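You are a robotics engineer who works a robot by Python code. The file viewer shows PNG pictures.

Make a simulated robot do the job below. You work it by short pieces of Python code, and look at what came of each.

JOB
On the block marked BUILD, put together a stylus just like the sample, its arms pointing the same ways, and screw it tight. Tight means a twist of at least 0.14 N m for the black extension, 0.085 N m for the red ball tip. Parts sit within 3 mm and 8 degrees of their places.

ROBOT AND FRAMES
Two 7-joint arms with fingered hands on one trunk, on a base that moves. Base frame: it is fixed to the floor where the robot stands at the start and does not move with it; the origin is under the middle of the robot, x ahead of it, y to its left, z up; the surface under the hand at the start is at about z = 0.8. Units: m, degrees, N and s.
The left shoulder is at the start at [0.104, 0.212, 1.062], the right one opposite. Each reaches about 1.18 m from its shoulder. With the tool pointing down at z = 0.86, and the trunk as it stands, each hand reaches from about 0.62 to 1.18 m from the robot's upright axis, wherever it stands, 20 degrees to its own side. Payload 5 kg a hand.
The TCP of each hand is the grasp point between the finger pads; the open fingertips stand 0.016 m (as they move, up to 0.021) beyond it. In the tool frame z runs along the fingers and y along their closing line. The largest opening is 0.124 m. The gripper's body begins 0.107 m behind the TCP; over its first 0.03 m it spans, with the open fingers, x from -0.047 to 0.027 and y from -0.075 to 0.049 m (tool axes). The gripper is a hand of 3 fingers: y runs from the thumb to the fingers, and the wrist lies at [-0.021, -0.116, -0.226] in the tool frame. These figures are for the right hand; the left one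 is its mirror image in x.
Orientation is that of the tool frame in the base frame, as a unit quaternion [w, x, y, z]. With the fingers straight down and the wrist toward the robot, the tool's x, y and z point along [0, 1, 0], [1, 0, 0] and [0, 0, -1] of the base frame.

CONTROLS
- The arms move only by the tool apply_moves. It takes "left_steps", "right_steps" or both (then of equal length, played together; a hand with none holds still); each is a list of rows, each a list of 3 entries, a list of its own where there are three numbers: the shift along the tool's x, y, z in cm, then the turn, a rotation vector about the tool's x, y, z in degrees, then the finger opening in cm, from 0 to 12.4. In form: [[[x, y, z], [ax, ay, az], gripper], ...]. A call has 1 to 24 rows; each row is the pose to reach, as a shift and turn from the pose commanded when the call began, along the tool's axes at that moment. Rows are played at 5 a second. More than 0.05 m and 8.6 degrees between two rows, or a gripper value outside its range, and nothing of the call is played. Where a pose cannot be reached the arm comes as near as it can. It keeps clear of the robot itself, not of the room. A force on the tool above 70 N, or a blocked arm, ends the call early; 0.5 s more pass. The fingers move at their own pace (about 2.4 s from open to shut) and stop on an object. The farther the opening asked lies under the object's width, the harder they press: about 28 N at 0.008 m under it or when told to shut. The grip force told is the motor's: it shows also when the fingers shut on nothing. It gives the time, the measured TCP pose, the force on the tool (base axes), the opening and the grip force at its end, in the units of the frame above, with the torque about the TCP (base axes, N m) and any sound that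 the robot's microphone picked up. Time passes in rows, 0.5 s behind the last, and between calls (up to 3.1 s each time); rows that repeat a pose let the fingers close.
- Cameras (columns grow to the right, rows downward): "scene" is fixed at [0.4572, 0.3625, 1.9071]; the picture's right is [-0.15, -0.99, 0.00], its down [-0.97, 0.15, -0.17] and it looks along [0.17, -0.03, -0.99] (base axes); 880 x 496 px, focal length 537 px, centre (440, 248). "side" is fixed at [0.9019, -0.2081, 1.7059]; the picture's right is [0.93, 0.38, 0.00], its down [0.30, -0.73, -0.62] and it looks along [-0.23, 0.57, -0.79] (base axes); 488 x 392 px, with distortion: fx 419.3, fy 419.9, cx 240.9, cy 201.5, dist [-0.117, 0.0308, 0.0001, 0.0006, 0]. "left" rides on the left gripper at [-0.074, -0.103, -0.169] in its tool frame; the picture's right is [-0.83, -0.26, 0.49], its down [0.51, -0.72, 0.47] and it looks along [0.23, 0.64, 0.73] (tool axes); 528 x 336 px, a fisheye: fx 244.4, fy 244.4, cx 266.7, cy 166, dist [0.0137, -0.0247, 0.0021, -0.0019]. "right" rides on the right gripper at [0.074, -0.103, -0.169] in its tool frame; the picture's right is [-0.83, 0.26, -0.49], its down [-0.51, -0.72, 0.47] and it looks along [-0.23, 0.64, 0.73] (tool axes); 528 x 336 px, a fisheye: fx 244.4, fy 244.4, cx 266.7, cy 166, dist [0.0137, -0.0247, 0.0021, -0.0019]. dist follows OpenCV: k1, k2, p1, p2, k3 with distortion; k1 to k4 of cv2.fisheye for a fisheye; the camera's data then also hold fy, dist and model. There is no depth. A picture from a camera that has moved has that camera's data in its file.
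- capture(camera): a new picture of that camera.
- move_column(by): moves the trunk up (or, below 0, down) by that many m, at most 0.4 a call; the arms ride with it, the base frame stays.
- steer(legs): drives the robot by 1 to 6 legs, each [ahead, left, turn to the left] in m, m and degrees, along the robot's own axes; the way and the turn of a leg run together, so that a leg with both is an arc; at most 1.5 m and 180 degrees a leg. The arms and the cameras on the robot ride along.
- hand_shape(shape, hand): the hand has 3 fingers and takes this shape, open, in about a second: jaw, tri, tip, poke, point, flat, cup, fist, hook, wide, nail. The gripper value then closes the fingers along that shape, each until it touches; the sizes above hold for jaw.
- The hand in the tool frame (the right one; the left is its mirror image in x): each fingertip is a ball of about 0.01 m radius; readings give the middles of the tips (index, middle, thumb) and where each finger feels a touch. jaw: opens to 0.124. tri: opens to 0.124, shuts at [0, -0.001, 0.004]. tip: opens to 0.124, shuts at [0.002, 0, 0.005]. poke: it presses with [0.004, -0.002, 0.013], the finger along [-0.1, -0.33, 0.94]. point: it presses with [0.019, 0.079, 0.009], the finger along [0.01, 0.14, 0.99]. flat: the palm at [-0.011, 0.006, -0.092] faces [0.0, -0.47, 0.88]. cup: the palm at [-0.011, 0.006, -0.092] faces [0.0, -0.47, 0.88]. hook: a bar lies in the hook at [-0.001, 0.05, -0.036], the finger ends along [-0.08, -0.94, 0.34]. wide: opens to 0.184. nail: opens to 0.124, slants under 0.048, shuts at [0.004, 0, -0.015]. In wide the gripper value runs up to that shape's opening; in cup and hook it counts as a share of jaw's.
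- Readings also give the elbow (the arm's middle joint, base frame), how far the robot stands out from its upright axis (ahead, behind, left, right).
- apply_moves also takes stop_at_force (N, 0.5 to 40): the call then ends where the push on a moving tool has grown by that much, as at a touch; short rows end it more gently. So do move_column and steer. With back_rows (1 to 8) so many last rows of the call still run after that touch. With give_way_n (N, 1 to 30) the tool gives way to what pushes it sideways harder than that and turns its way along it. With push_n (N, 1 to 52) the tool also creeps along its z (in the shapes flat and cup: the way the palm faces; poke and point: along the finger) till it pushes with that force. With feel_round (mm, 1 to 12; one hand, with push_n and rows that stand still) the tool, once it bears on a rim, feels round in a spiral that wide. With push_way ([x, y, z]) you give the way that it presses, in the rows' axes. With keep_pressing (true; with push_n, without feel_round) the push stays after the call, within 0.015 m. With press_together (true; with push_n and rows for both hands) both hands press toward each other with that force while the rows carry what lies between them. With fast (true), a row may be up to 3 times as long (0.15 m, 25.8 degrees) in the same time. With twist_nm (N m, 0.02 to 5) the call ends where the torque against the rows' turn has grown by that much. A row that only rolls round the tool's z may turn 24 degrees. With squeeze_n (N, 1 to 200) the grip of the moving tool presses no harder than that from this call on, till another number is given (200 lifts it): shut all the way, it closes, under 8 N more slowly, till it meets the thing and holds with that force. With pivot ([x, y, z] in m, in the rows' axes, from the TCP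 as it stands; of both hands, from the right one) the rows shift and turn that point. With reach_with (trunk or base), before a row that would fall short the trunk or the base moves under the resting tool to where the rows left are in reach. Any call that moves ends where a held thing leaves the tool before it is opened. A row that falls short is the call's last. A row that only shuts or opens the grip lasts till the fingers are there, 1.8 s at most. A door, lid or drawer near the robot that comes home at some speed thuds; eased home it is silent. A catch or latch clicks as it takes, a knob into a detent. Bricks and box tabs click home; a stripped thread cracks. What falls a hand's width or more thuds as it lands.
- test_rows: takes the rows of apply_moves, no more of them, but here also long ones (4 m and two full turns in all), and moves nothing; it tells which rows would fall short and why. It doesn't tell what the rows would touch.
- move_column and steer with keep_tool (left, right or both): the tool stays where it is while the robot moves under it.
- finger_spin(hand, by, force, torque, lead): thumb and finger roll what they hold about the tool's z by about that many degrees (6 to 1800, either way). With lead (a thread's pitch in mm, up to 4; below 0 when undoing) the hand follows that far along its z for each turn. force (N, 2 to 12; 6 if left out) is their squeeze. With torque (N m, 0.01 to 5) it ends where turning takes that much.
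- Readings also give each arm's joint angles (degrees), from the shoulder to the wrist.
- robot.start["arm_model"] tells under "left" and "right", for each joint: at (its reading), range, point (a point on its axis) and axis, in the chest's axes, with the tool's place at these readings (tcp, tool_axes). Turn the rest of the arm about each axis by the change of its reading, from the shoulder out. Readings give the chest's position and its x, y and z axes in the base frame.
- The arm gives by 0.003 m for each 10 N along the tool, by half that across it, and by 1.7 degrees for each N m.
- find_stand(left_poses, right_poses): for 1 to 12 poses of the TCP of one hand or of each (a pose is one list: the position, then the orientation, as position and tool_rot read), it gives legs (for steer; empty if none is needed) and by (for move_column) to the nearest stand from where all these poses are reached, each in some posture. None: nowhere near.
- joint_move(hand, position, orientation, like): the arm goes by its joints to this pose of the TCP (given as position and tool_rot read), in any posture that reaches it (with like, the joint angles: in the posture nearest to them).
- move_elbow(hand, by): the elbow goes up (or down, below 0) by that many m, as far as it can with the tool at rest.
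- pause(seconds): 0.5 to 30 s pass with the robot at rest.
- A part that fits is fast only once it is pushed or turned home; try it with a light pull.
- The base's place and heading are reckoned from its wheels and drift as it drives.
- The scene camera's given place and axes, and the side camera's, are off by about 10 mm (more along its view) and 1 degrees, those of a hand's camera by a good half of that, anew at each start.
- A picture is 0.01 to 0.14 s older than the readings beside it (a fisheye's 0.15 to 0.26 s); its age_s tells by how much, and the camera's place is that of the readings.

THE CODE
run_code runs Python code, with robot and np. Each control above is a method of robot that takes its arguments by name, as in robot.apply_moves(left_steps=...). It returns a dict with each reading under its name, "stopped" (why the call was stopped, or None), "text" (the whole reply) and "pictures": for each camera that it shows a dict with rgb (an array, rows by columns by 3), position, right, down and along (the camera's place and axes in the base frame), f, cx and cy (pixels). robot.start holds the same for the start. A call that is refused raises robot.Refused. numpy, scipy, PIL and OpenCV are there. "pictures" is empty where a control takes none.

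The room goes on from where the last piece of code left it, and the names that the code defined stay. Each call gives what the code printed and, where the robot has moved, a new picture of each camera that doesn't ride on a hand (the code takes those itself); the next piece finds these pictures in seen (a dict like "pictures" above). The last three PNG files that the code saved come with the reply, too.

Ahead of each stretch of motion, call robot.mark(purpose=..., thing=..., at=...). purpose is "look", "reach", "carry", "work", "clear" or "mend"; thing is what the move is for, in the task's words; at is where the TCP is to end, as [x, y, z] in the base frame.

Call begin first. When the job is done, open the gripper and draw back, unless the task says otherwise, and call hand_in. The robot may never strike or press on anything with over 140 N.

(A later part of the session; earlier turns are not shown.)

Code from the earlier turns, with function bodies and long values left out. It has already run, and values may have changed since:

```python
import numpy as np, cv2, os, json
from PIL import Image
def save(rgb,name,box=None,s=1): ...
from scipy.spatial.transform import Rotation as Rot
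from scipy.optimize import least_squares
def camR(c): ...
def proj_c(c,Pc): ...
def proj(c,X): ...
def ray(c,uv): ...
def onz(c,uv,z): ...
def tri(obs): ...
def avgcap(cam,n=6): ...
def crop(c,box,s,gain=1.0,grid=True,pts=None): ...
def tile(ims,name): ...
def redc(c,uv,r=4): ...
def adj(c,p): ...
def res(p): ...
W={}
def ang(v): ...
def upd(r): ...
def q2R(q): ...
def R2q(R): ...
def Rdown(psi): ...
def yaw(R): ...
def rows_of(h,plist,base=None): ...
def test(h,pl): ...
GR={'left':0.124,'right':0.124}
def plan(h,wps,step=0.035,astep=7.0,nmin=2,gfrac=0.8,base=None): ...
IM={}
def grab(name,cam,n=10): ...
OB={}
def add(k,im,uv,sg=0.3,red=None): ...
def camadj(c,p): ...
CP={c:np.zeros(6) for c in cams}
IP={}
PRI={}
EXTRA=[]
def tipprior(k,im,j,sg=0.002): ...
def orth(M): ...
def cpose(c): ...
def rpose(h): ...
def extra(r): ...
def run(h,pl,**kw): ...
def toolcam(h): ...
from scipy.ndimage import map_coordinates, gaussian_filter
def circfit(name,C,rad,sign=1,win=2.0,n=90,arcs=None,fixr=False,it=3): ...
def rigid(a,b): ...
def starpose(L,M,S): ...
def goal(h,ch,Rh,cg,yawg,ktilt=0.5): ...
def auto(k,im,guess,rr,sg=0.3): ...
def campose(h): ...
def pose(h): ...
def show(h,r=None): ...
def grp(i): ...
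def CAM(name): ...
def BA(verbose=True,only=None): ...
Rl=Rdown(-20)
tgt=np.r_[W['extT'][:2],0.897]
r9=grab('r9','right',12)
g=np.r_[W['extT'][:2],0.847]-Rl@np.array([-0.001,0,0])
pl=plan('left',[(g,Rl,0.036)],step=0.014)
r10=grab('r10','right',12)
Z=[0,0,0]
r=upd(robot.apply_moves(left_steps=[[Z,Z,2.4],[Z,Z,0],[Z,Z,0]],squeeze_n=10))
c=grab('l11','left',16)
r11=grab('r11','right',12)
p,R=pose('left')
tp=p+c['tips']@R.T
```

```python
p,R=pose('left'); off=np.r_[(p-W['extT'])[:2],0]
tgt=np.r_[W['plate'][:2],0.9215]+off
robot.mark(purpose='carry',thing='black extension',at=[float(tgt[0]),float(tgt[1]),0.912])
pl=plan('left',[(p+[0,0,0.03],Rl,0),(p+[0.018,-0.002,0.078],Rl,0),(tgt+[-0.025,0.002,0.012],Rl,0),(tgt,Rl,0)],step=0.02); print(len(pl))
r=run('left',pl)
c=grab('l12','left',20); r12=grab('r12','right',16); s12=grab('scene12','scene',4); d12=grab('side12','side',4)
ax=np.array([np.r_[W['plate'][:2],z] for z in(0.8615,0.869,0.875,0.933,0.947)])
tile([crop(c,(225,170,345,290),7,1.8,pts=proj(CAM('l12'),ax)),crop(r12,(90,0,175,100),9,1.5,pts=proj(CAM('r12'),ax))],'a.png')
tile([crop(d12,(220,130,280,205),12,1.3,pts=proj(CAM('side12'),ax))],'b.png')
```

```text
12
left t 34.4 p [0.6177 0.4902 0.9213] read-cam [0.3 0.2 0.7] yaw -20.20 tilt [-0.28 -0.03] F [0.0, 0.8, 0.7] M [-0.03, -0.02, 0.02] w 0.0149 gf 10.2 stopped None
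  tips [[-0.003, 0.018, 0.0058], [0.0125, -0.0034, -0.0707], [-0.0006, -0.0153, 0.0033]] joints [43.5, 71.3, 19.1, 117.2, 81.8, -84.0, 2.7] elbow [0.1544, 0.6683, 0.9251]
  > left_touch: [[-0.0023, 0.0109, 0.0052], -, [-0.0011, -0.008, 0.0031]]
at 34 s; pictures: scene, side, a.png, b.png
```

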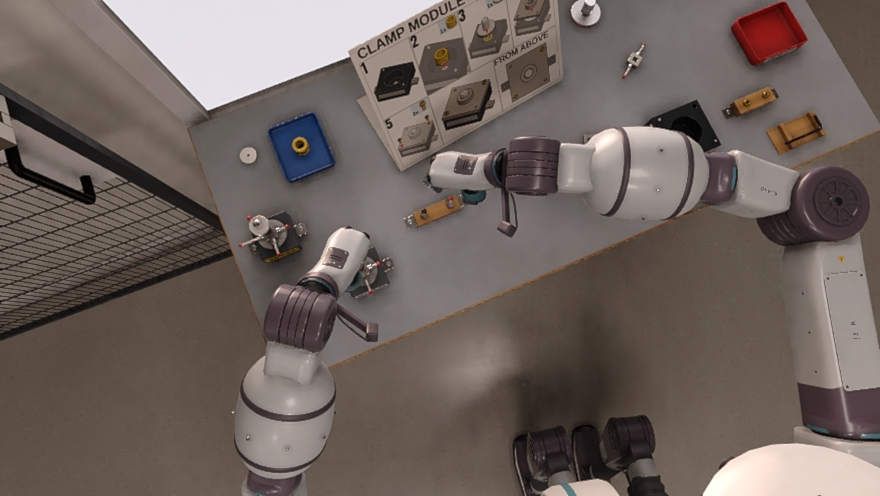

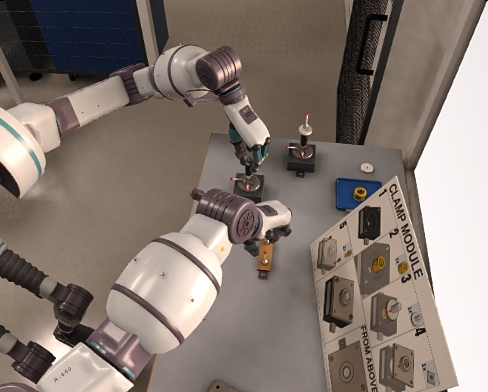

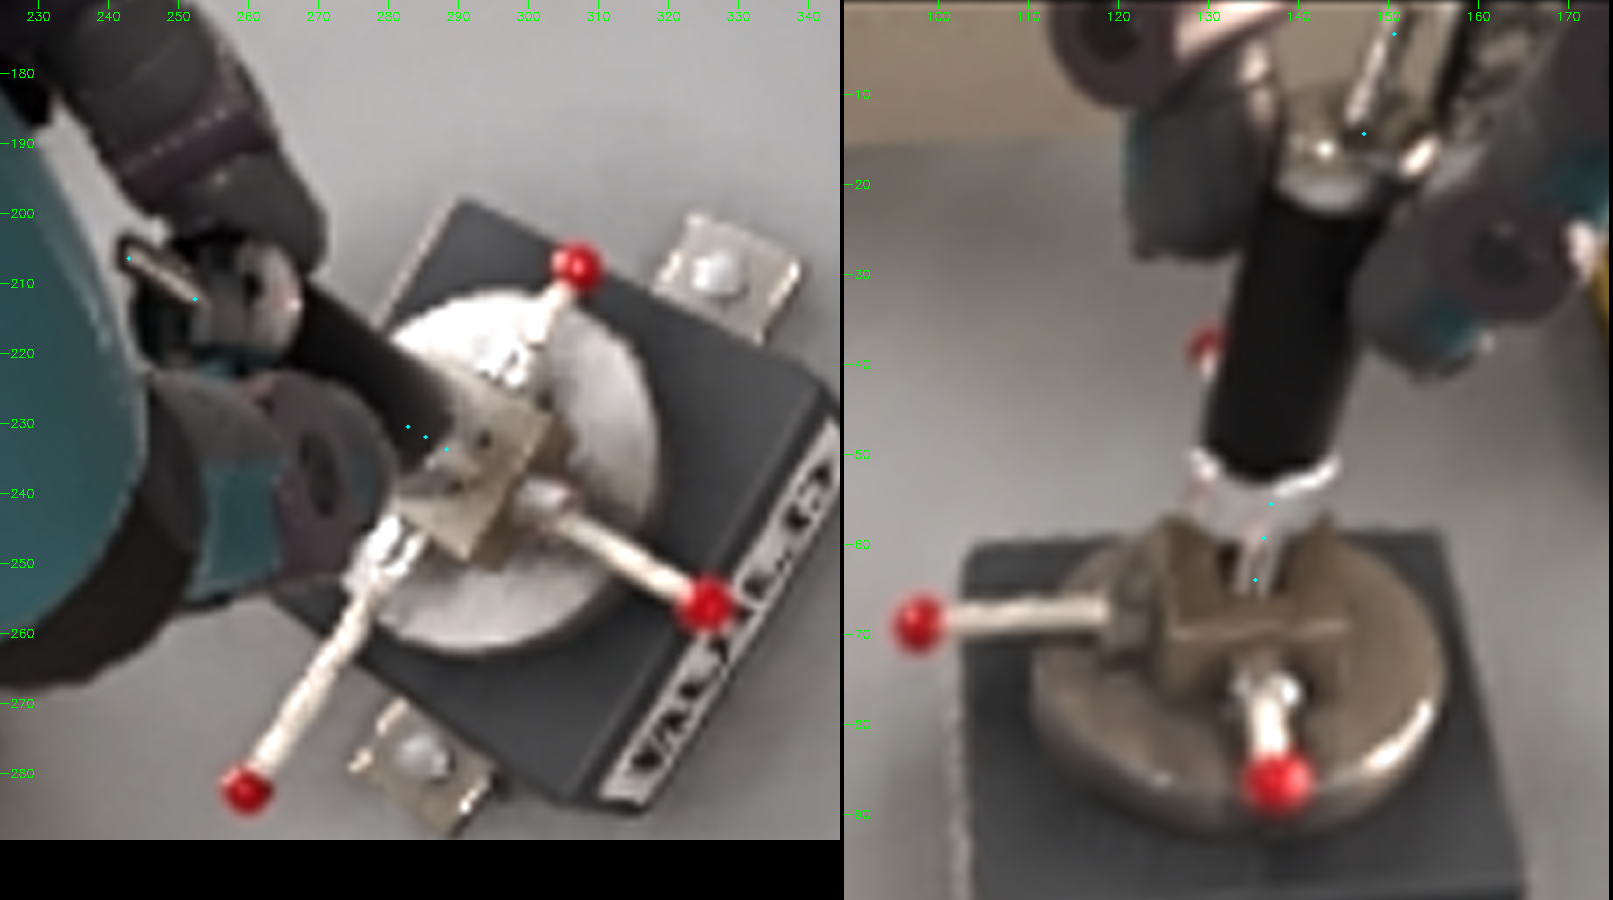

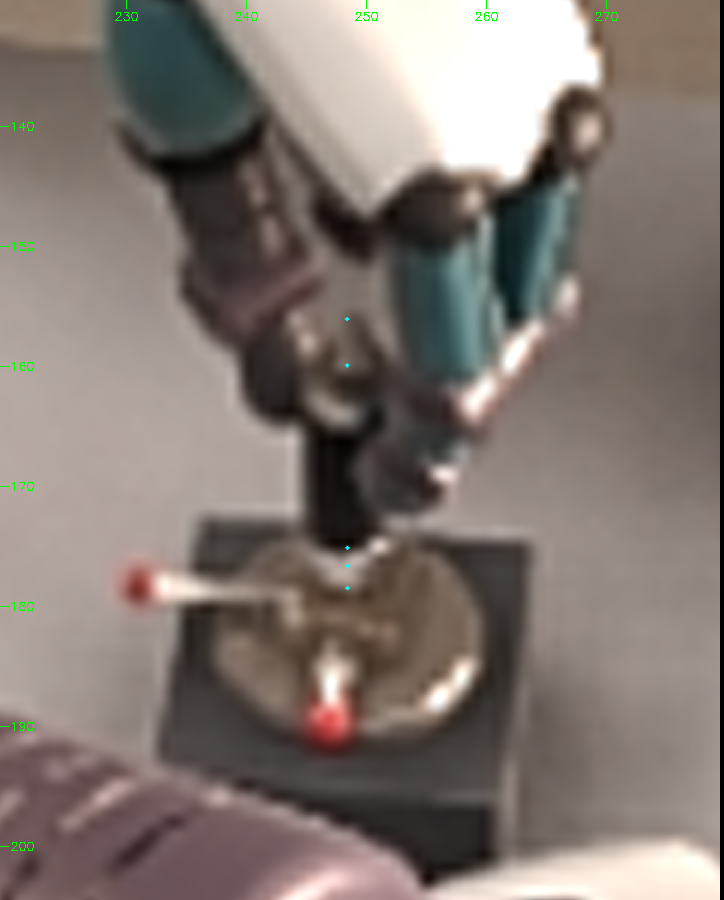

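```python
for k,rr in(('bM',5.5),('bS',5),('bL',5)): print(auto(k,'l12',W[k],rr,0.25).round(1),end='')
for k,rr in(('tipB',4),):
    print(auto(k,'l12',W[k],rr,0.3).round(1))
for k,rr in(('bM',4.5),('bS',4.5),('tipB',6),('saM',3.5),('saS',3.5)): print(auto(k,'r12',W[k],rr,0.3).round(1),end='')
uv,_,E=circfit('l12',W['plate'],0.030,win=2.5,arcs=[(-130,-85),(-65,-20),(120,180),(200,230)],fixr=True); add('plate','l12',uv,0.35)
BA(only=['plate','studT'])
def sil(c,A,B,rad,t,side):
    X=A+np.outer(t,B-A); a=(B-A)/np.linalg.norm(B-A); v=X-c['position']; v=v-np.outer(v@a,a); d=np.linalg.norm(v,axis=1)[:,None]; v/=d
    n=np.cross(a,v); s=rad/d
    return proj(c,X+rad*(side*n*np.sqrt(1-s*s)-v*s)),proj(c,X)
def edges(name,A,B,rad,t,side,sign=-1,win=2.0,ch=None):
    c=CAM(name); g=np.asarray(IM[name]['rgb'],float); g=g.mean(2) if ch is None else g@np.array(ch)
    e,m=sil(c,A,B,rad,t,side); e2,_=sil(c,A,B,rad,t+0.01,side); tt=e2-e; nn=np.c_[tt[:,1],-tt[:,0]]; nn/=np.linalg.norm(nn,axis=1)[:,None]; nn*=np.sign(((e-m)*nn).sum(1))[:,None]
    s=np.arange(-win,win+.01,.1); E=[]
    for ai,ni in zip(e,nn):
        f=lambda s: map_coordinates(g,[ai[1]+s*ni[1],ai[0]+s*ni[0]],order=3,prefilter=False)
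        d=sign*(f(s-.5)-f(s+.5)); j=d.argmax()
        if 0<j<len(s)-1: E.append(ai+s[j]*ni)
    return np.array(E).reshape(-1,2)
def cylfit(specs,A,B,rad,pts=(),fixr=False):
    A=np.array(A,float);B=np.array(B,float)
    for it in range(2):
        EE=[(n,edges(n,A,B,rad,np.linspace(t0,t1,int(4+30*(t1-t0))),sd)) for n,t0,t1,sd in specs]
        rays=[(CAM(n)['position'],np.array([ray(CAM(n),e) for e in E])) for n,E in EE if len(E)]
        def res(p):
            a=np.r_[p[:2],A[2]]; b=np.r_[p[2:4],B[2]]; u=(b-a)/np.linalg.norm(b-a); r=[]
            for o,D in rays:
                n=np.cross(D,u); n/=np.linalg.norm(n,axis=1)[:,None]; r.append((np.abs(n@(a-o))-p[4])*1000)
            for nm,uv,w in pts:
                cc=CAM(nm); n=np.cross(ray(cc,uv),u); n/=np.linalg.norm(n); r.append([w*1000*(n@(a-cc['position']))])
            r.append([(p[4]-rad)*(1e5 if fixr else 300)])
            return np.concatenate(r)
        o=least_squares(res,np.r_[A[:2],B[:2],rad],loss='soft_l1',f_scale=0.3); A[:2]=o.x[:2]; B[:2]=o.x[2:4]; rad=o.x[4]
    print('A',A,'B',B,'r %.4f'%rad,'tilt',np.degrees((B-A)[:2]/(B-A)[2]).round(2),'mad %.2f'%np.median(np.abs(o.fun)))
    return A,B,rad,EE
A=np.r_[W['plate'][:2]+[-0.001,0],0.876];B=np.r_[W['plate'][:2]+[-0.001,0],0.9335]
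for n in('l12','r12'): print(n,sil(CAM(n),A,B,0.009,np.array([0.2,0.5]),1)[0].round(0).tolist(),sil(CAM(n),A,B,0.009,np.array([0.2,0.5]),-1)[0].round(0).tolist())
```

```text
[ 0.2 -0.1][0.2 0.2][ 0.4 -0.2][-0.1  0.6]
[-0.3 -0.3][-0.  -0.5][ 0.2 -0. ][ 2.9 -0.3][ 0.1 -0.4]l12 centre [0.6184 0.4891 0.8494] r 0.0300 n 44 mad 0.22 uv [292.76 236.07]
scene [-8.5  3.8 -8.7] [ 0.41  0.75 -0.94] sd [3.4 4.1 2.3]
side [-2.3 -1.6 -1.3] [ 0.35 -1.    0.06] sd [3.7 4.5 2.5]
left [ 2.8 -3.1 -4.7] [-0.07 -0.52 -0.41] sd [1.3 1.5 1.5]
right [ 1.3 -0.4  3. ] [-0.58  1.26 -0.01] sd [1.1 1.1 1.1]
plate [0.618  0.4891 0.8496] sd [1.1 1.  1.1] {'side0': [-0.0, -0.6], 'r1': [0.4, -0.5]}
studT [0.6177 0.4885 0.8687] sd [1.2 1.3 1.3] {'left0': [0.5, -0.1]}
cost 72.6 271
l12 [[274.0, 236.0], [265.0, 231.0]] [[283.0, 220.0], [275.0, 215.0]]
r12 [[131.0, 46.0], [133.0, 34.0]] [[145.0, 48.0], [148.0, 36.0]]
at 34 s; pictures: none, as the robot has not moved
```

```python
del OB['saM']['r12']
A,B,rad,EE=cylfit([('r12',0.12,0.75,1),('r12',0.12,0.38,-1),('l12',0.2,0.66,-1)],A,B,0.0095,pts=[('l12',(242.8,205.7),1.5),('l12',(252.0,212.3),1.5),('r12',(150.0,3.0),1.0),('r12',(146.3,12.5),1.0)])
print('offset from stud',(A-W['plate'])[:2]*1000,(B-W['plate'])[:2]*1000)
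th=np.linspace(0,2*np.pi,24); ring=lambda C,r_:C+r_*np.c_[np.cos(th),np.sin(th),0*th]
tile([crop(IM['l12'],(235,195,310,255),11,1.8,pts=np.vstack([e for n,e in EE if n=='l12']+[proj(CAM('l12'),ring(A,rad)),proj(CAM('l12'),ring(B,rad))])),crop(IM['r12'],(115,0,165,75),11,1.5,pts=np.vstack([e for n,e in EE if n=='r12']+[proj(CAM('r12'),ring(A,rad)),proj(CAM('r12'),ring(B,rad))]))],'a.png')
```

```text
A [0.6152 0.4883 0.876 ] B [0.6165 0.4884 0.9335] r 0.0089 tilt [1.28 0.16] mad 0.18
offset from stud [-2.7935 -0.8414] [-1.5095 -0.6822]
at 34 s; pictures: a.png
```

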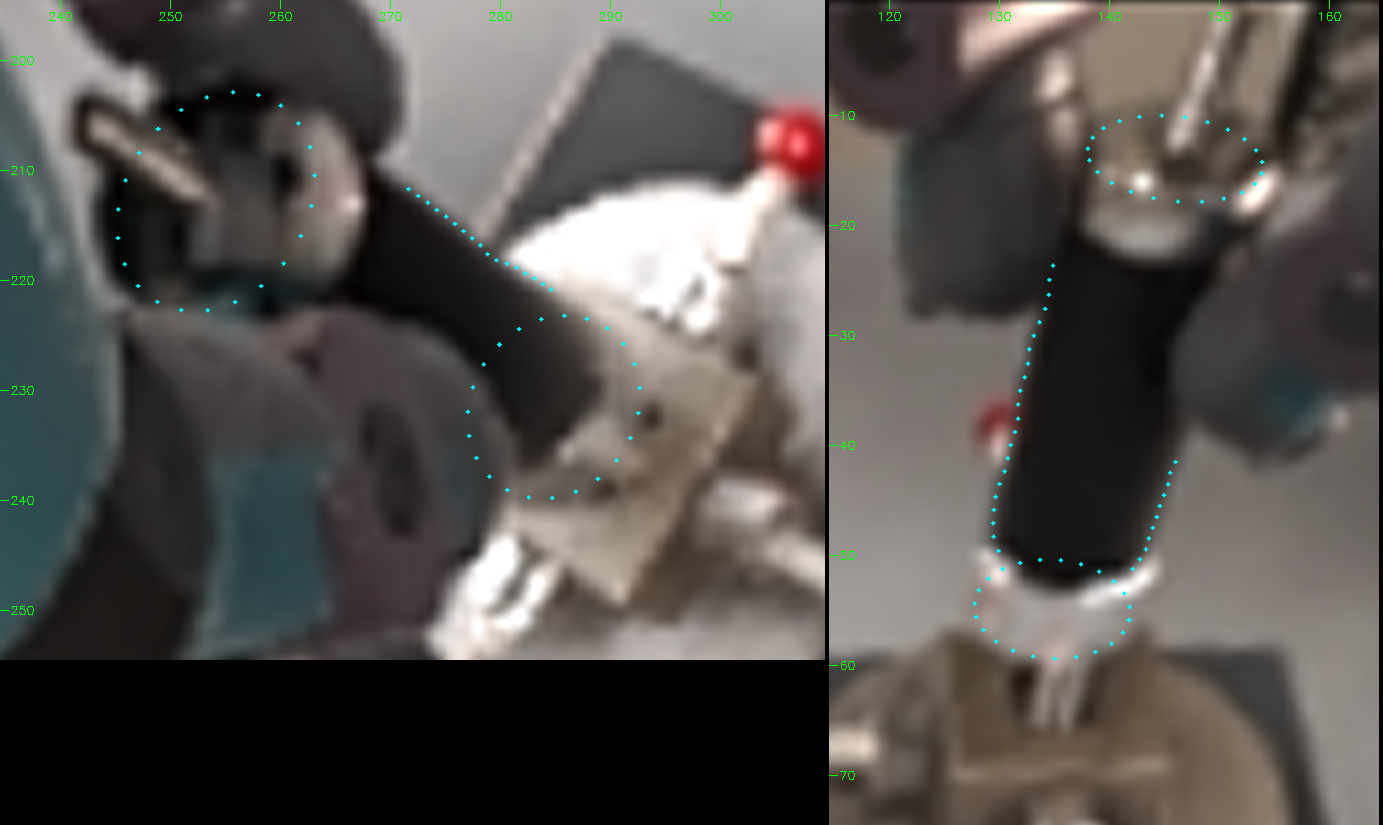

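```python
def relmove(h,pivot,newpivot,dRv_deg=(0,0,0)):
    p,R=pose(h); dR=Rot.from_rotvec(np.radians(dRv_deg)).as_matrix()
    return np.array(newpivot)+dR@(p-np.array(pivot)),dR@R
pg,Rg=relmove('left',A,A+[0.0025,0.0006,-0.004],(0.1,-0.8,0))
p,R=pose('left')
r=run('left',[((p+pg)/2,Rg,0),(pg,Rg,0)])
def look(n,cams_=('left','right','scene','side')):
    for cm in cams_: grab({'left':'l','right':'r'}.get(cm,cm)+str(n),cm,18 if cm in('left','right') else 4)
def reg(name,ks):
    """register one hand picture on known red balls; others stay as they are"""
    for k in ks:
        c=CAM(name); d=np.linalg.norm(W[k]-c['position']); auto(k,name,W[k],max(3,0.0037*244/d+1.2),0.25)
    g=grp(name); c0=IM[g]; ob=[(k,OB[k][i]) for k in OB for i in OB[k] if grp(i)==g and k in W]
    def res(q):
        cc=camadj(c0,CP[c0['cam']]+q)
        return np.r_[np.concatenate([(proj(cc,W[k])[0]-o[0])/o[1] for k,o in ob]),q[:3]/0.0008,q[3:]/np.radians(0.15)]
    o=least_squares(res,np.zeros(6),loss='soft_l1',x_scale=1e-3); IP[g]=o.x
    print(name,'reg',(o.x[:3]*1000).round(1),np.degrees(o.x[3:]).round(2),'res',np.abs(o.fun[:-6]).max().round(1))
look(13,('left','right'))
reg('l13',['bL','bM','bS','tipB']); reg('r13',['bM','bS','tipB','saS'])
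A=A+[0.0025,0.0006,-0.004]; B=B+[0.0017,0.0005,-0.004]
A,B,rad,EE=cylfit([('r13',0.14,0.75,1),('r13',0.14,0.38,-1),('l13',0.2,0.66,-1)],A,B,0.009,pts=[('l13',(242.8,205.7),1.5),('l13',(252.0,212.3),1.5)],fixr=True)
print('offset from stud',(A-W['plate'])[:2]*1000,(B-W['plate'])[:2]*1000)
def showext(n,A,B,EE):
    ax=np.array([np.r_[W['plate'][:2],z] for z in(0.8615,0.869)])
    l,r_='l%d'%n,'r%d'%n
    tile([crop(IM[l],(235,195,310,255),11,1.8,pts=np.vstack([e for n,e in EE if n==l]+[proj(CAM(l),ring(A,rad)),proj(CAM(l),ring(B,rad)),proj(CAM(l),ax)])),crop(IM[r_],(115,0,165,80),11,1.5,pts=np.vstack([e for n,e in EE if n==r_]+[proj(CAM(r_),ring(A,rad)),proj(CAM(r_),ring(B,rad)),proj(CAM(r_),ax)]))],'a.png')
showext(13,A,B,EE)
```

```text
left t 35.1 p [0.6192 0.4906 0.9172] read-cam [ 0.7 -2.1  0.3] yaw -20.20 tilt [ 0.65 -0.17] F [0.4, -0.3, -0.3] M [0.0, 0.02, -0.02] w 0.0149 gf 9.9 stopped None
  tips [[-0.003, 0.018, 0.0058], [0.0125, -0.0034, -0.0707], [-0.0006, -0.0153, 0.0033]] joints [42.7, 70.3, 20.0, 117.6, 80.9, -83.5, 2.3] elbow [0.1524, 0.6674, 0.9169]
  > left_touch: [[-0.0018, 0.0114, 0.004], -, [-0.001, -0.0074, 0.0028]]
l13 reg [ 0.4 -1.1  0.1] [ 0.11  0.06 -0.03] res 0.9
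r13 reg [-1.4  0.2  0.9] [-0.06 -0.14 -0.  ] res 1.2
A [0.618  0.4883 0.872 ] B [0.6189 0.4887 0.9295] r 0.0090 tilt [0.96 0.4 ] mad 0.13
offset from stud [ 0.0187 -0.7908] [ 0.9855 -0.3858]
at 35 s; pictures: scene, side, a.png
```

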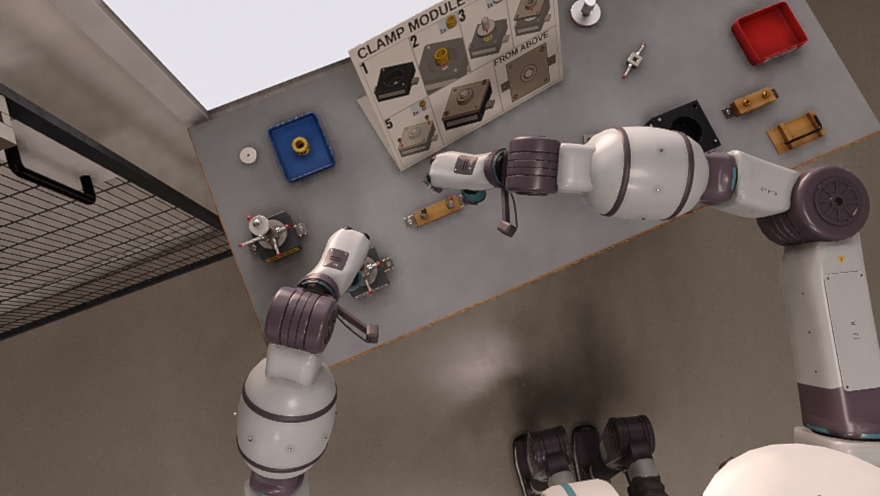

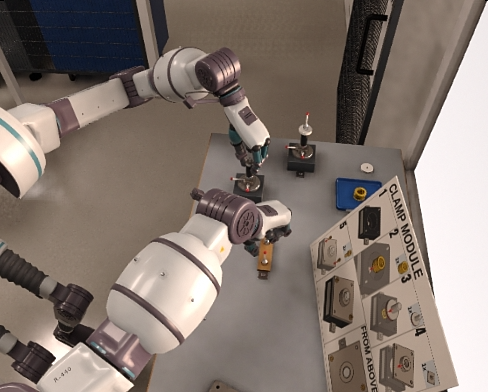

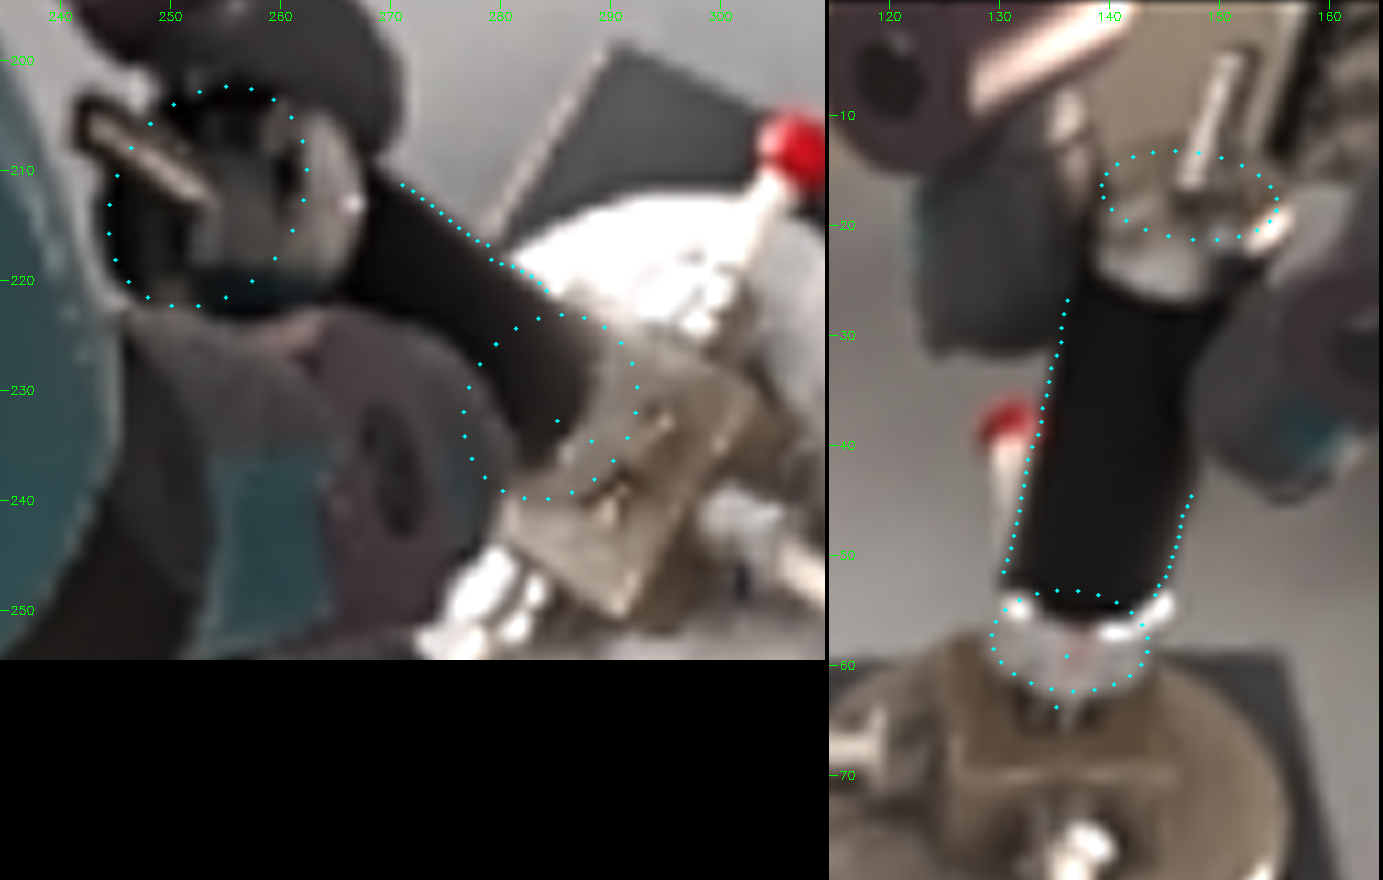

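```python
pg,Rg=relmove('left',A,A+[-0.0001,0.0005,0],(0,0,0))
robot.mark(purpose='work',thing='black extension',at=[float(pg[0]),float(pg[1]),0.907])
r=run('left',[(pg-[0,0,d],Rg,0) for d in(0.001,0.002,0.003,0.004,0.005,0.006,0.007,0.008,0.009,0.010,0.011)],stop_at_force=3)
look(14,('left','right'))
reg('l14',['bL','bM','bS','tipB']); reg('r14',['bM','bS','tipB','saS'])
A14,B14,rad,EE=cylfit([('r14',0.14,0.75,1),('r14',0.14,0.38,-1),('l14',0.2,0.66,-1)],A-[0,0,0.005],B-[0,0,0.005],0.009,pts=[('l14',(242.8,205.7),1.5),('l14',(252.0,212.3),1.5)],fixr=True)
print('offset from stud',(A14-W['plate'])[:2]*1000,(B14-W['plate'])[:2]*1000)
showext(14,A14,B14,EE)
```

```text
left t 36.6 p [0.6188 0.4916 0.914 ] read-cam [ 1.1 -0.8  0.7] yaw -20.23 tilt [ 0.69 -0.14] F [-2.4, -0.1, -1.8] M [0.01, 0.01, 0.01] w 0.0151 gf 9.7 stopped stopped in row 5 (left hand): the force on the tool changed by as much as was asked; the commanded pose now lies on the row's line, as far along as the tool got
  tips [[-0.0032, 0.017, 0.0045], [0.0125, -0.0034, -0.0707], [-0.002, -0.0166, 0.0026]] joints [42.2, 69.9, 20.3, 117.6, 80.7, -83.5, 2.0] elbow [0.1511, 0.6654, 0.9164]
  > left_touch: [[-0.0024, 0.0102, 0.005], -, [-0.0015, -0.0088, 0.0031]]
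  > stopped in row 5 (left hand): the force on the tool changed by as much as was asked; the commanded pose now lies on the row's line, as far along as the tool got
l14 reg [ 0.1 -1.1  0.8] [ 0.13 -0.01 -0.01] res 0.3
r14 reg [-1.4  0.2  0.9] [-0.05 -0.15  0.  ] res 1.3
A [0.6183 0.4884 0.867 ] B [0.6179 0.4889 0.9245] r 0.0090 tilt [-0.35  0.51] mad 0.13
offset from stud [ 0.3162 -0.7329] [-0.0365 -0.2192]
at 37 s; pictures: scene, side, a.png
```

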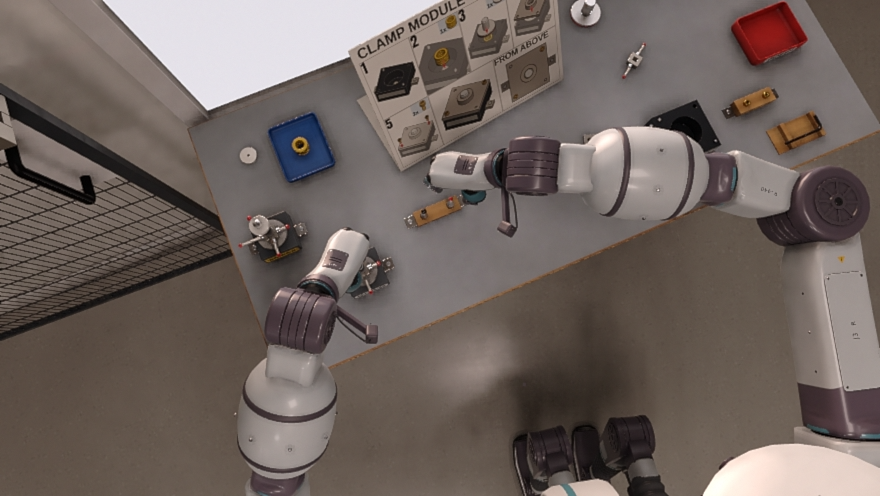

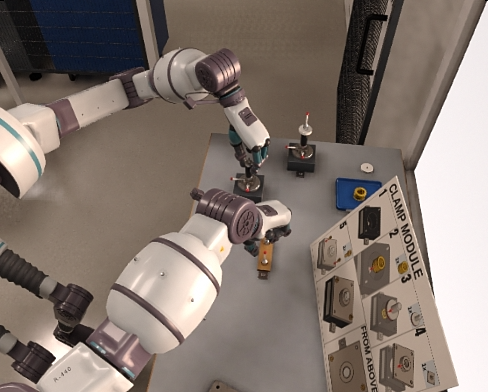

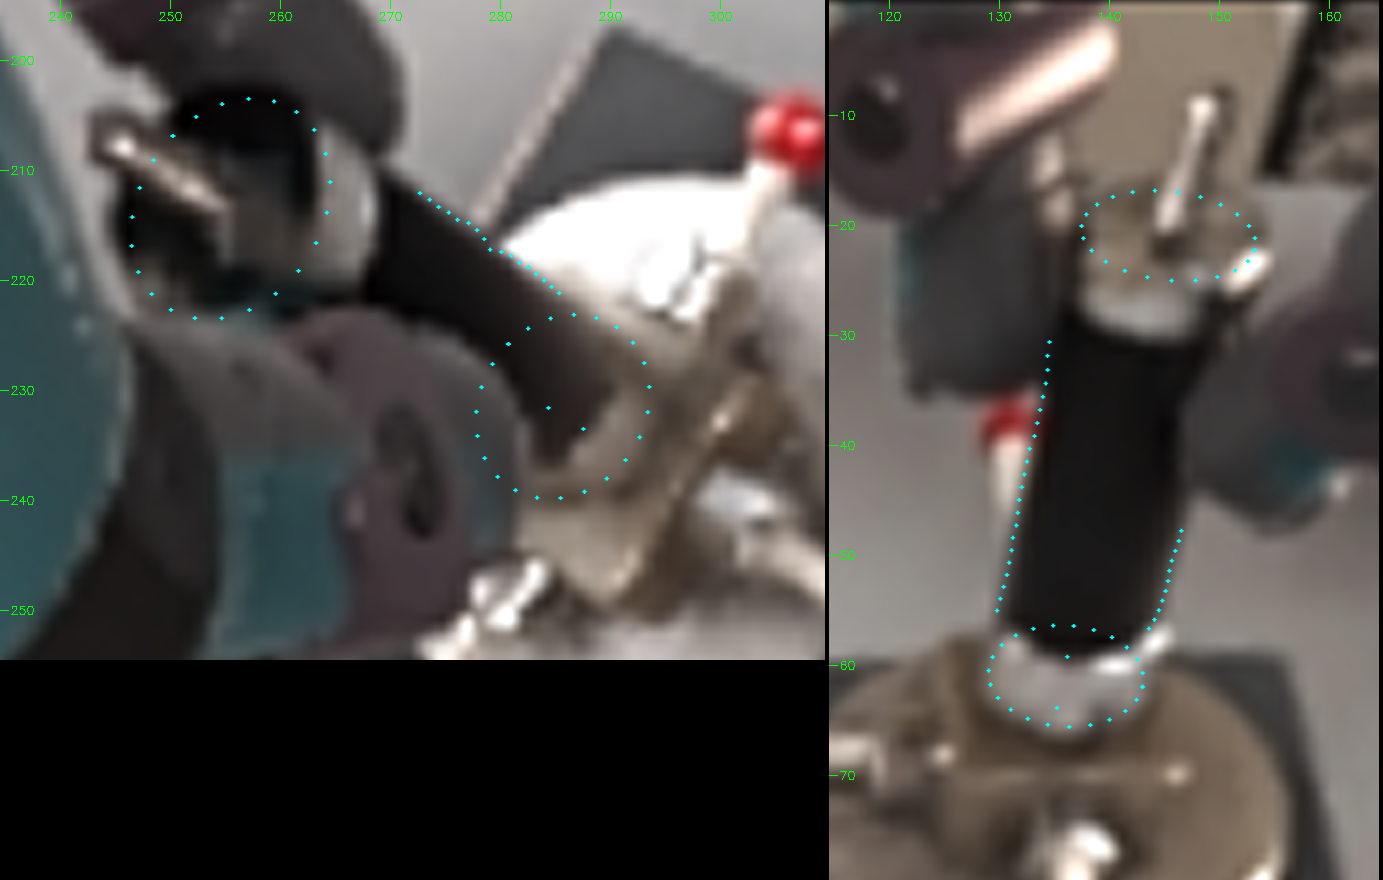

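```python
robot.mark(purpose='work',thing='black extension',at=[0.619,0.491,0.909])
r=upd(robot.finger_spin(hand='left',by=1080,lead=0.8,torque=0.2,force=7)); show('left'); extra(r)
look(15,('left','right'))
reg('l15',['bL','bM','bS','tipB']); reg('r15',['bM','bS','tipB','saS'])
axp=lambda z:np.r_[W['plate'][:2],z]
showext(15,axp(0.8616),axp(0.9191),[])
```

```text
left t 140.5 p [0.6196 0.4894 0.9155] read-cam [ 0.8 -0.6  1.4] yaw 0.29 tilt [ 1.02 -0.04] F [-0.2, 0.0, 0.0] M [0.0, 0.02, 0.02] w 0.0362 gf 0.1 stopped the twist at the wrist rose to the torque asked for
  tips [[-0.0009, 0.0272, 0.0052], [0.0121, -0.0043, -0.0574], [0.0006, -0.0292, 0.0044]] joints [38.4, 73.2, 20.9, 123.3, 69.2, -83.5, 26.5] elbow [0.1381, 0.6725, 0.9371]
  > fingers rolled: 1062.0
  > strokes: 27
  > stopped: the twist at the wrist rose to the torque asked for
l15 reg [-0.4 -0.4 -0.4] [ 0.26 -0.    0.73] res 3.3
r15 reg [-1.5  0.3  1. ] [-0.04 -0.14 -0.  ] res 2.4
at 140 s; pictures: scene, side, a.png
```

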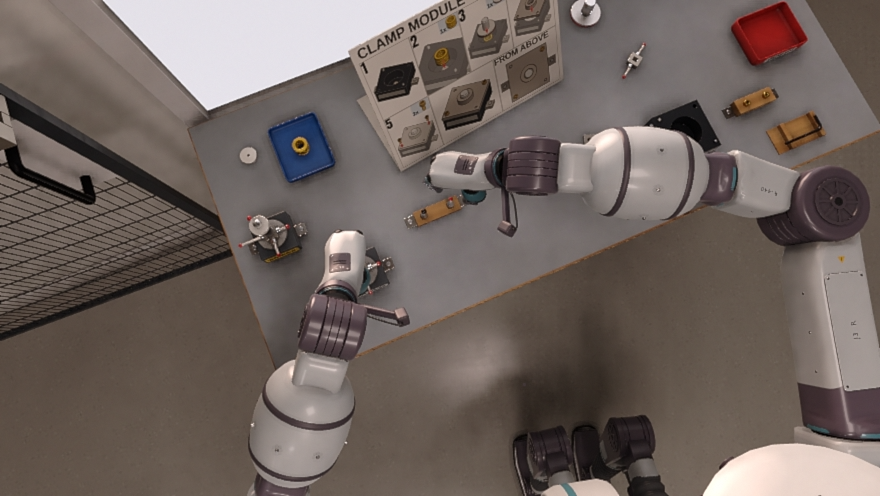

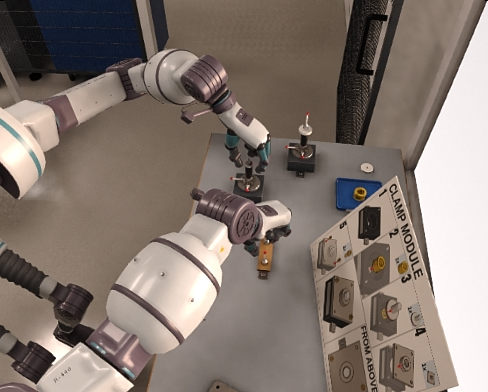

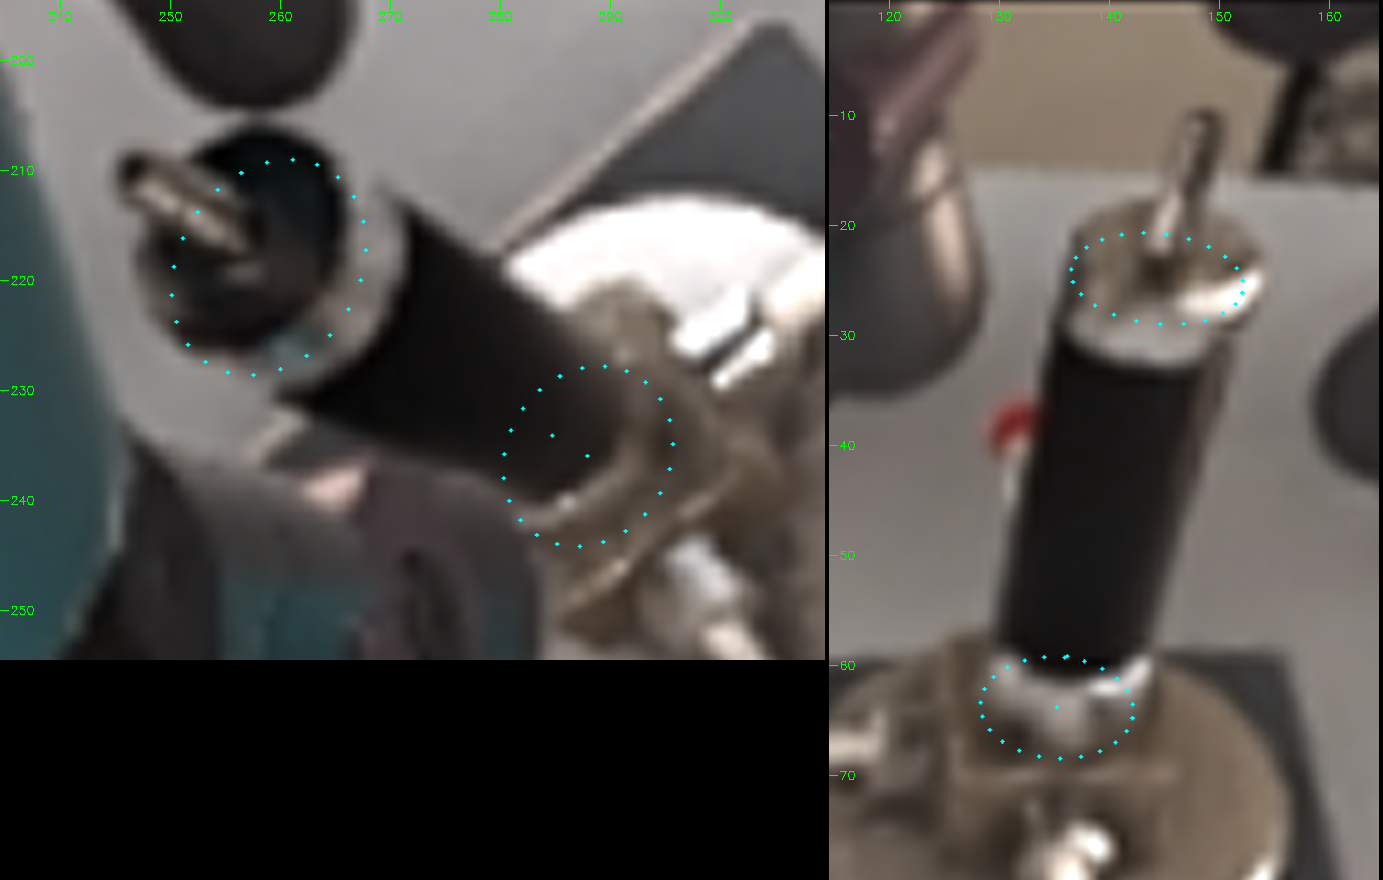

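```python
look(15,('scene','side'))
for k in('bL','bM','bS'):
    for im in('l15','r15'):
        if im in OB[k]: OB.setdefault(k+'2',{})[im]=OB[k].pop(im)
    W[k+'2']=W[k].copy()
auto('bM2','scene15',W['bM'],3.2); auto('bS2','scene15',W['bS'],3.2); auto('bM2','side15',W['bM'],3); auto('bS2','side15',W['bS'],3); 
add('eT','l15',(256.0,216.2),0.4); add('eT','r15',(144.9,22.4),0.4); add('eS','l15',(246.7,209.9),0.5); add('eS','r15',(148.6,10.6),0.5)
uv,_,E=circfit('l15',W['plate'],0.030,win=2.5,arcs=[(-130,-85),(-65,-20),(120,180),(200,230)],fixr=True); add('plate','l15',uv,0.35)
EXTRA.append(rigid(['stL','stM','stS'],['bL2','bM2','bS2']))
EXTRA.append(lambda D: np.r_[[(D[k+'2'][2]-D[k][2])/0.0002 for k in('bL','bM','bS')]])
BA(only=['plate','eT','eS','bL2','bM2','bS2','saD','saT','disc','extT','stH'])
print('star heading now',ang(W['bL2']-W['bS2']),'before',ang(W['bL']-W['bS']),'sample',ang(W['saL']-W['saS']))
sa=W['saS']+(W['saL']-W['saS'])*35.4/98.6
zs=np.array([0.8615,0.8675,0.9135,0.9195,0.9215,0.9275])
def rings(im,c,zs,r_): return np.vstack([proj(CAM(im),ring(np.r_[c[:2],z],r_)) for z in zs])
tile([crop(IM['r5'],(255,40,315,110),11,1.5,pts=rings('r5',sa,[0.8615,0.9215],0.009)),crop(IM['r15'],(115,5,165,80),11,1.5,pts=rings('r15',W['eT'],[0.8615,0.9215],0.009))],'a.png')
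tile([crop(IM['side15'],(225,105,325,205),10,1.3,pts=np.vstack([rings('side15',sa,[0.8615,0.9215],0.009),rings('side15',W['eT'],[0.8615,0.9215],0.009)]))],'b.png')
```

```text
l15 centre [0.6188 0.489  0.8496] r 0.0300 n 44 mad 0.13 uv [292.5  237.96]
Traceback (most recent call last):
  File "code35", line 12, in <module>
    BA(only=['plate','eT','eS','bL2','bM2','bS2','saD','saT','disc','extT','stH'])
    ~~^^^^^^^^^^^^^^^^^^^^^^^^^^^^^^^^^^^^^^^^^^^^^^^^^^^^^^^^^^^^^^^^^^^^^^^^^^^^
  File "code25", line 38, in BA
    o=least_squares(res,x0,loss='soft_l1',f_scale=1.5,x_scale='jac',max_nfev=25,ftol=1e-5)
  File "code25", line 35, in res
    for f in EXTRA: r.append(np.atleast_1d(f(D)))
                                           ~^^^
  File "code19", line 12, in <lambda>
    return lambda D: np.array([np.linalg.norm(D[a[i]]-D[a[j]])-np.linalg.norm(D[b[i]]-D[b[j]]) for i in range(len(a)) for j in range(i)])/0.00015
                                                                                      ~^^^^^^
KeyError: 'bL2'
at 140 s; pictures: none, as the robot has not moved
```

```python
PRI['bL2']=(W['bL'].copy(),np.ones(3)*0.01)
BA(only=['plate','eT','eS','bL2','bM2','bS2','saD','saT','disc','extT','stH'])
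print('star heading now',ang(W['bL2']-W['bS2']),'before',ang(W['bL']-W['bS']),'sample',ang(W['saL']-W['saS']))
sa=W['saS']+(W['saL']-W['saS'])*35.4/98.6
def rings(im,c,zs,r_): return np.vstack([proj(CAM(im),ring(np.r_[c[:2],z],r_)) for z in zs])
tile([crop(IM['r5'],(255,40,315,110),11,1.5,pts=rings('r5',sa,[0.8615,0.9215],0.009)),crop(IM['r15'],(115,5,165,80),11,1.5,pts=rings('r15',W['eT'],[0.8615,0.9215],0.009))],'a.png')
tile([crop(IM['side15'],(225,105,325,205),10,1.3,pts=np.vstack([rings('side15',sa,[0.8615,0.9215],0.009),rings('side15',W['eT'],[0.8615,0.9215],0.009)]))],'b.png')
```

```text
scene [-9.5  3.4 -8.3] [ 0.4   0.78 -0.92] sd [3.3 4.  2.2]
side [-1.6 -1.  -0.8] [ 0.39 -1.01  0.09] sd [3.5 4.5 2.4]
left [ 2.5 -3.4 -4.2] [ 0.03 -0.52 -0.33] sd [1.2 1.4 1.3]
right [ 1.7 -0.4  3.6] [-0.58  1.22  0.04] sd [1.  1.  1.1]
stH [0.7304 0.1102 0.8125] sd [0.9 0.9 0.6] {}
disc [0.9076 0.7073 0.807 ] sd [1.6 1.5 1.5] {'r1': [0.5, -0.2], 'r8': [0.5, -0.1]}
saT [0.7179 0.661  0.9845] sd [1.3 1.2 1.2] {'r6': [0.5, 0.1]}
plate [0.6185 0.4893 0.8496] sd [1.1 1.  1.1] {'side0': [-0.0, -0.5], 'r1': [0.4, -0.5]}
extT [0.5085 0.5005 0.8577] sd [1.1 1.1 1.3] {'scene0': [-0.5, -0.0]}
saD [0.7178 0.6613 0.9299] sd [1.6 1.5 2.1] {}
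bL2 [0.6005 0.5507 0.8565] sd [1.2 1.1 1.1] {}
bM2 [0.5723 0.4773 0.8567] sd [1.1 1.  1.1] {}
bS2 [0.6272 0.4552 0.8566] sd [1. 1. 1.] {}
eT [0.6187 0.4893 0.9226] sd [1.1 1.2 1.3] {}
eS [0.6187 0.4888 0.9379] sd [1.2 1.2 1.3] {}
cost 81.1 329
star heading now 105.59961219155514 before 105.28669837850661 sample 105.05758229348577
at 140 s; pictures: a.png, b.png
```

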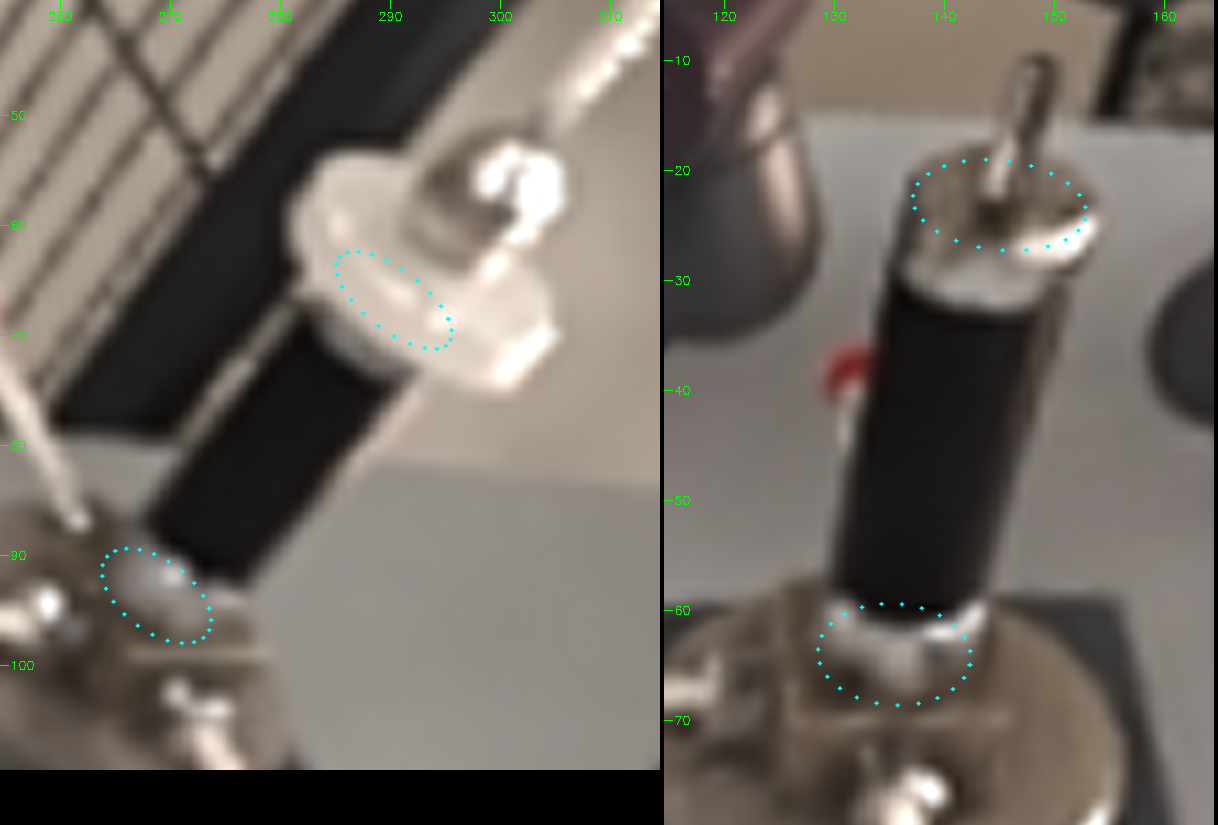

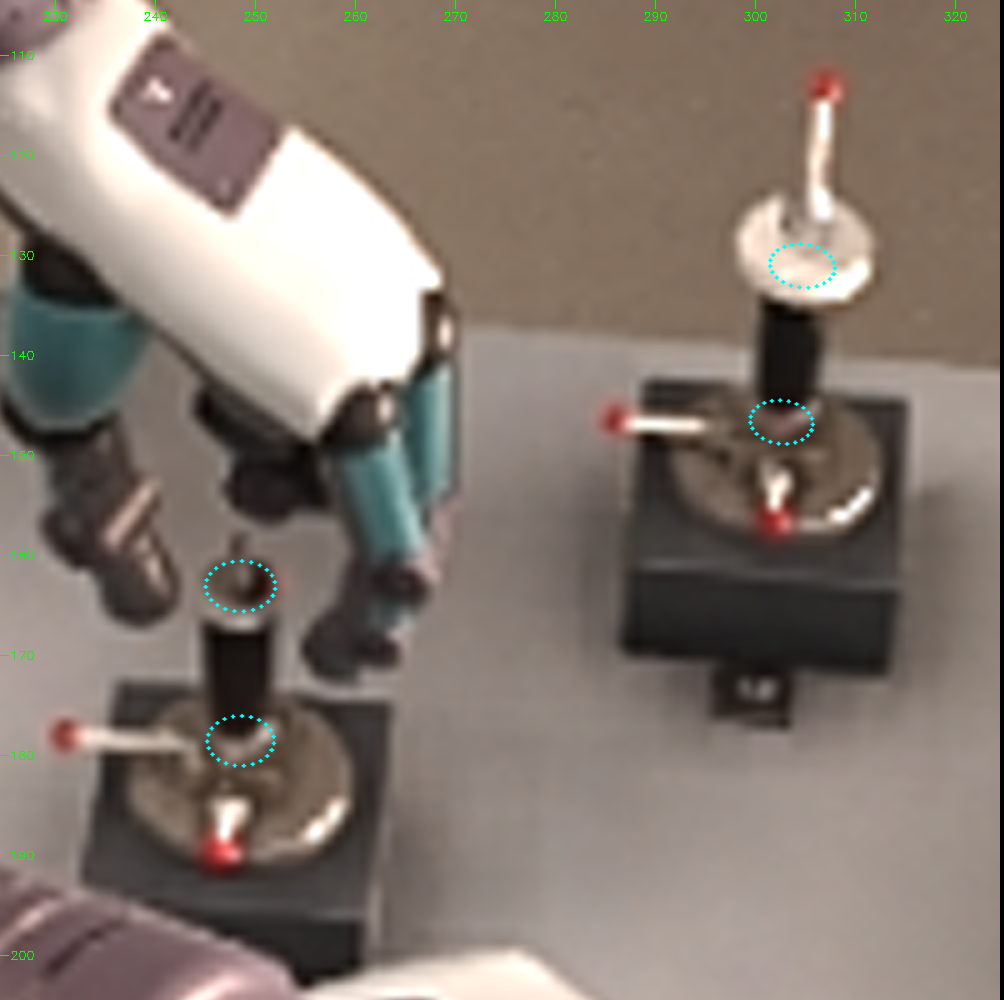

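```python
def prof(im,c,z0,z1,r_=0.009):
    C=CAM(im); g=np.asarray(IM[im]['rgb'],float).mean(2); v=C['position'][:2]-c[:2]; a0=np.arctan2(v[1],v[0]); zs=np.arange(z0,z1,0.00025); out=[]
    for da in(-.5,-.25,0,.25,.5):
        X=np.c_[np.full(len(zs),c[0]+r_*np.cos(a0+da)),np.full(len(zs),c[1]+r_*np.sin(a0+da)),zs]; u=proj(C,X)
        out.append(map_coordinates(g,[u[:,1],u[:,0]],order=1))
    return zs,np.median(out,0)
def band(im,c,z0,z1):
    zs,g=prof(im,c,z0,z1); j=len(zs)//2; b=np.median(g[j-30:j+30]); 
    th=b+22; lo=j; hi=j
    while lo>0 and g[lo]<th: lo-=1
    while hi<len(g)-1 and g[hi]<th: hi+=1
    return round(zs[lo],4),round(zs[hi],4),round(zs[hi]-zs[lo],4)
for im in('r5','r6','r7','side0'): 
    if im=='r7': reg('r7',['saM','saS','saL'])
    print('sample',im,band(im,sa,0.855,0.93))
for im in('r15','l15','side15'): print('built',im,band(im,W['eT'],0.855,0.93))
for im in('r8','r9','side0'): print('loose',im,band(im,W['extT'],0.793,0.868))
import matplotlib; matplotlib.use('Agg'); import matplotlib.pyplot as plt
plt.figure(figsize=(12,6))
for im,c,d in(('r5',sa,0),('r15',W['eT'],0),('l15',W['eT'],0),('r8',W['extT'],0.0649)):
    zs,g=prof(im,c,0.85-d,0.935-d); plt.plot(zs+d,g,label=im)
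plt.legend(); plt.grid(); plt.savefig('a.png')
```

```text
sample r5 (np.float64(0.8745), np.float64(0.9147), np.float64(0.0402))
sample r6 (np.float64(0.8742), np.float64(0.9142), np.float64(0.04))
r7 reg [-0.3 -0.8  0.1] [ 0.07 -0.05 -0.07] res 1.7
sample r7 (np.float64(0.8745), np.float64(0.9145), np.float64(0.04))
sample side0 (np.float64(0.8742), np.float64(0.9127), np.float64(0.0385))
built r15 (np.float64(0.8735), np.float64(0.9137), np.float64(0.0402))
built l15 (np.float64(0.8715), np.float64(0.9135), np.float64(0.042))
built side15 (np.float64(0.8735), np.float64(0.9132), np.float64(0.0397))
loose r8 (np.float64(0.8087), np.float64(0.8487), np.float64(0.04))
loose r9 (np.float64(0.8082), np.float64(0.849), np.float64(0.0407))
loose side0 (np.float64(0.8105), np.float64(0.848), np.float64(0.0375))
Traceback (most recent call last):
  File "code37", line 19, in <module>
    import matplotlib; matplotlib.use('Agg'); import matplotlib.pyplot as plt
    ^^^^^^^^^^^^^^^^^
ModuleNotFoundError: No module named 'matplotlib'
at 140 s; pictures: none, as the robot has not moved
```

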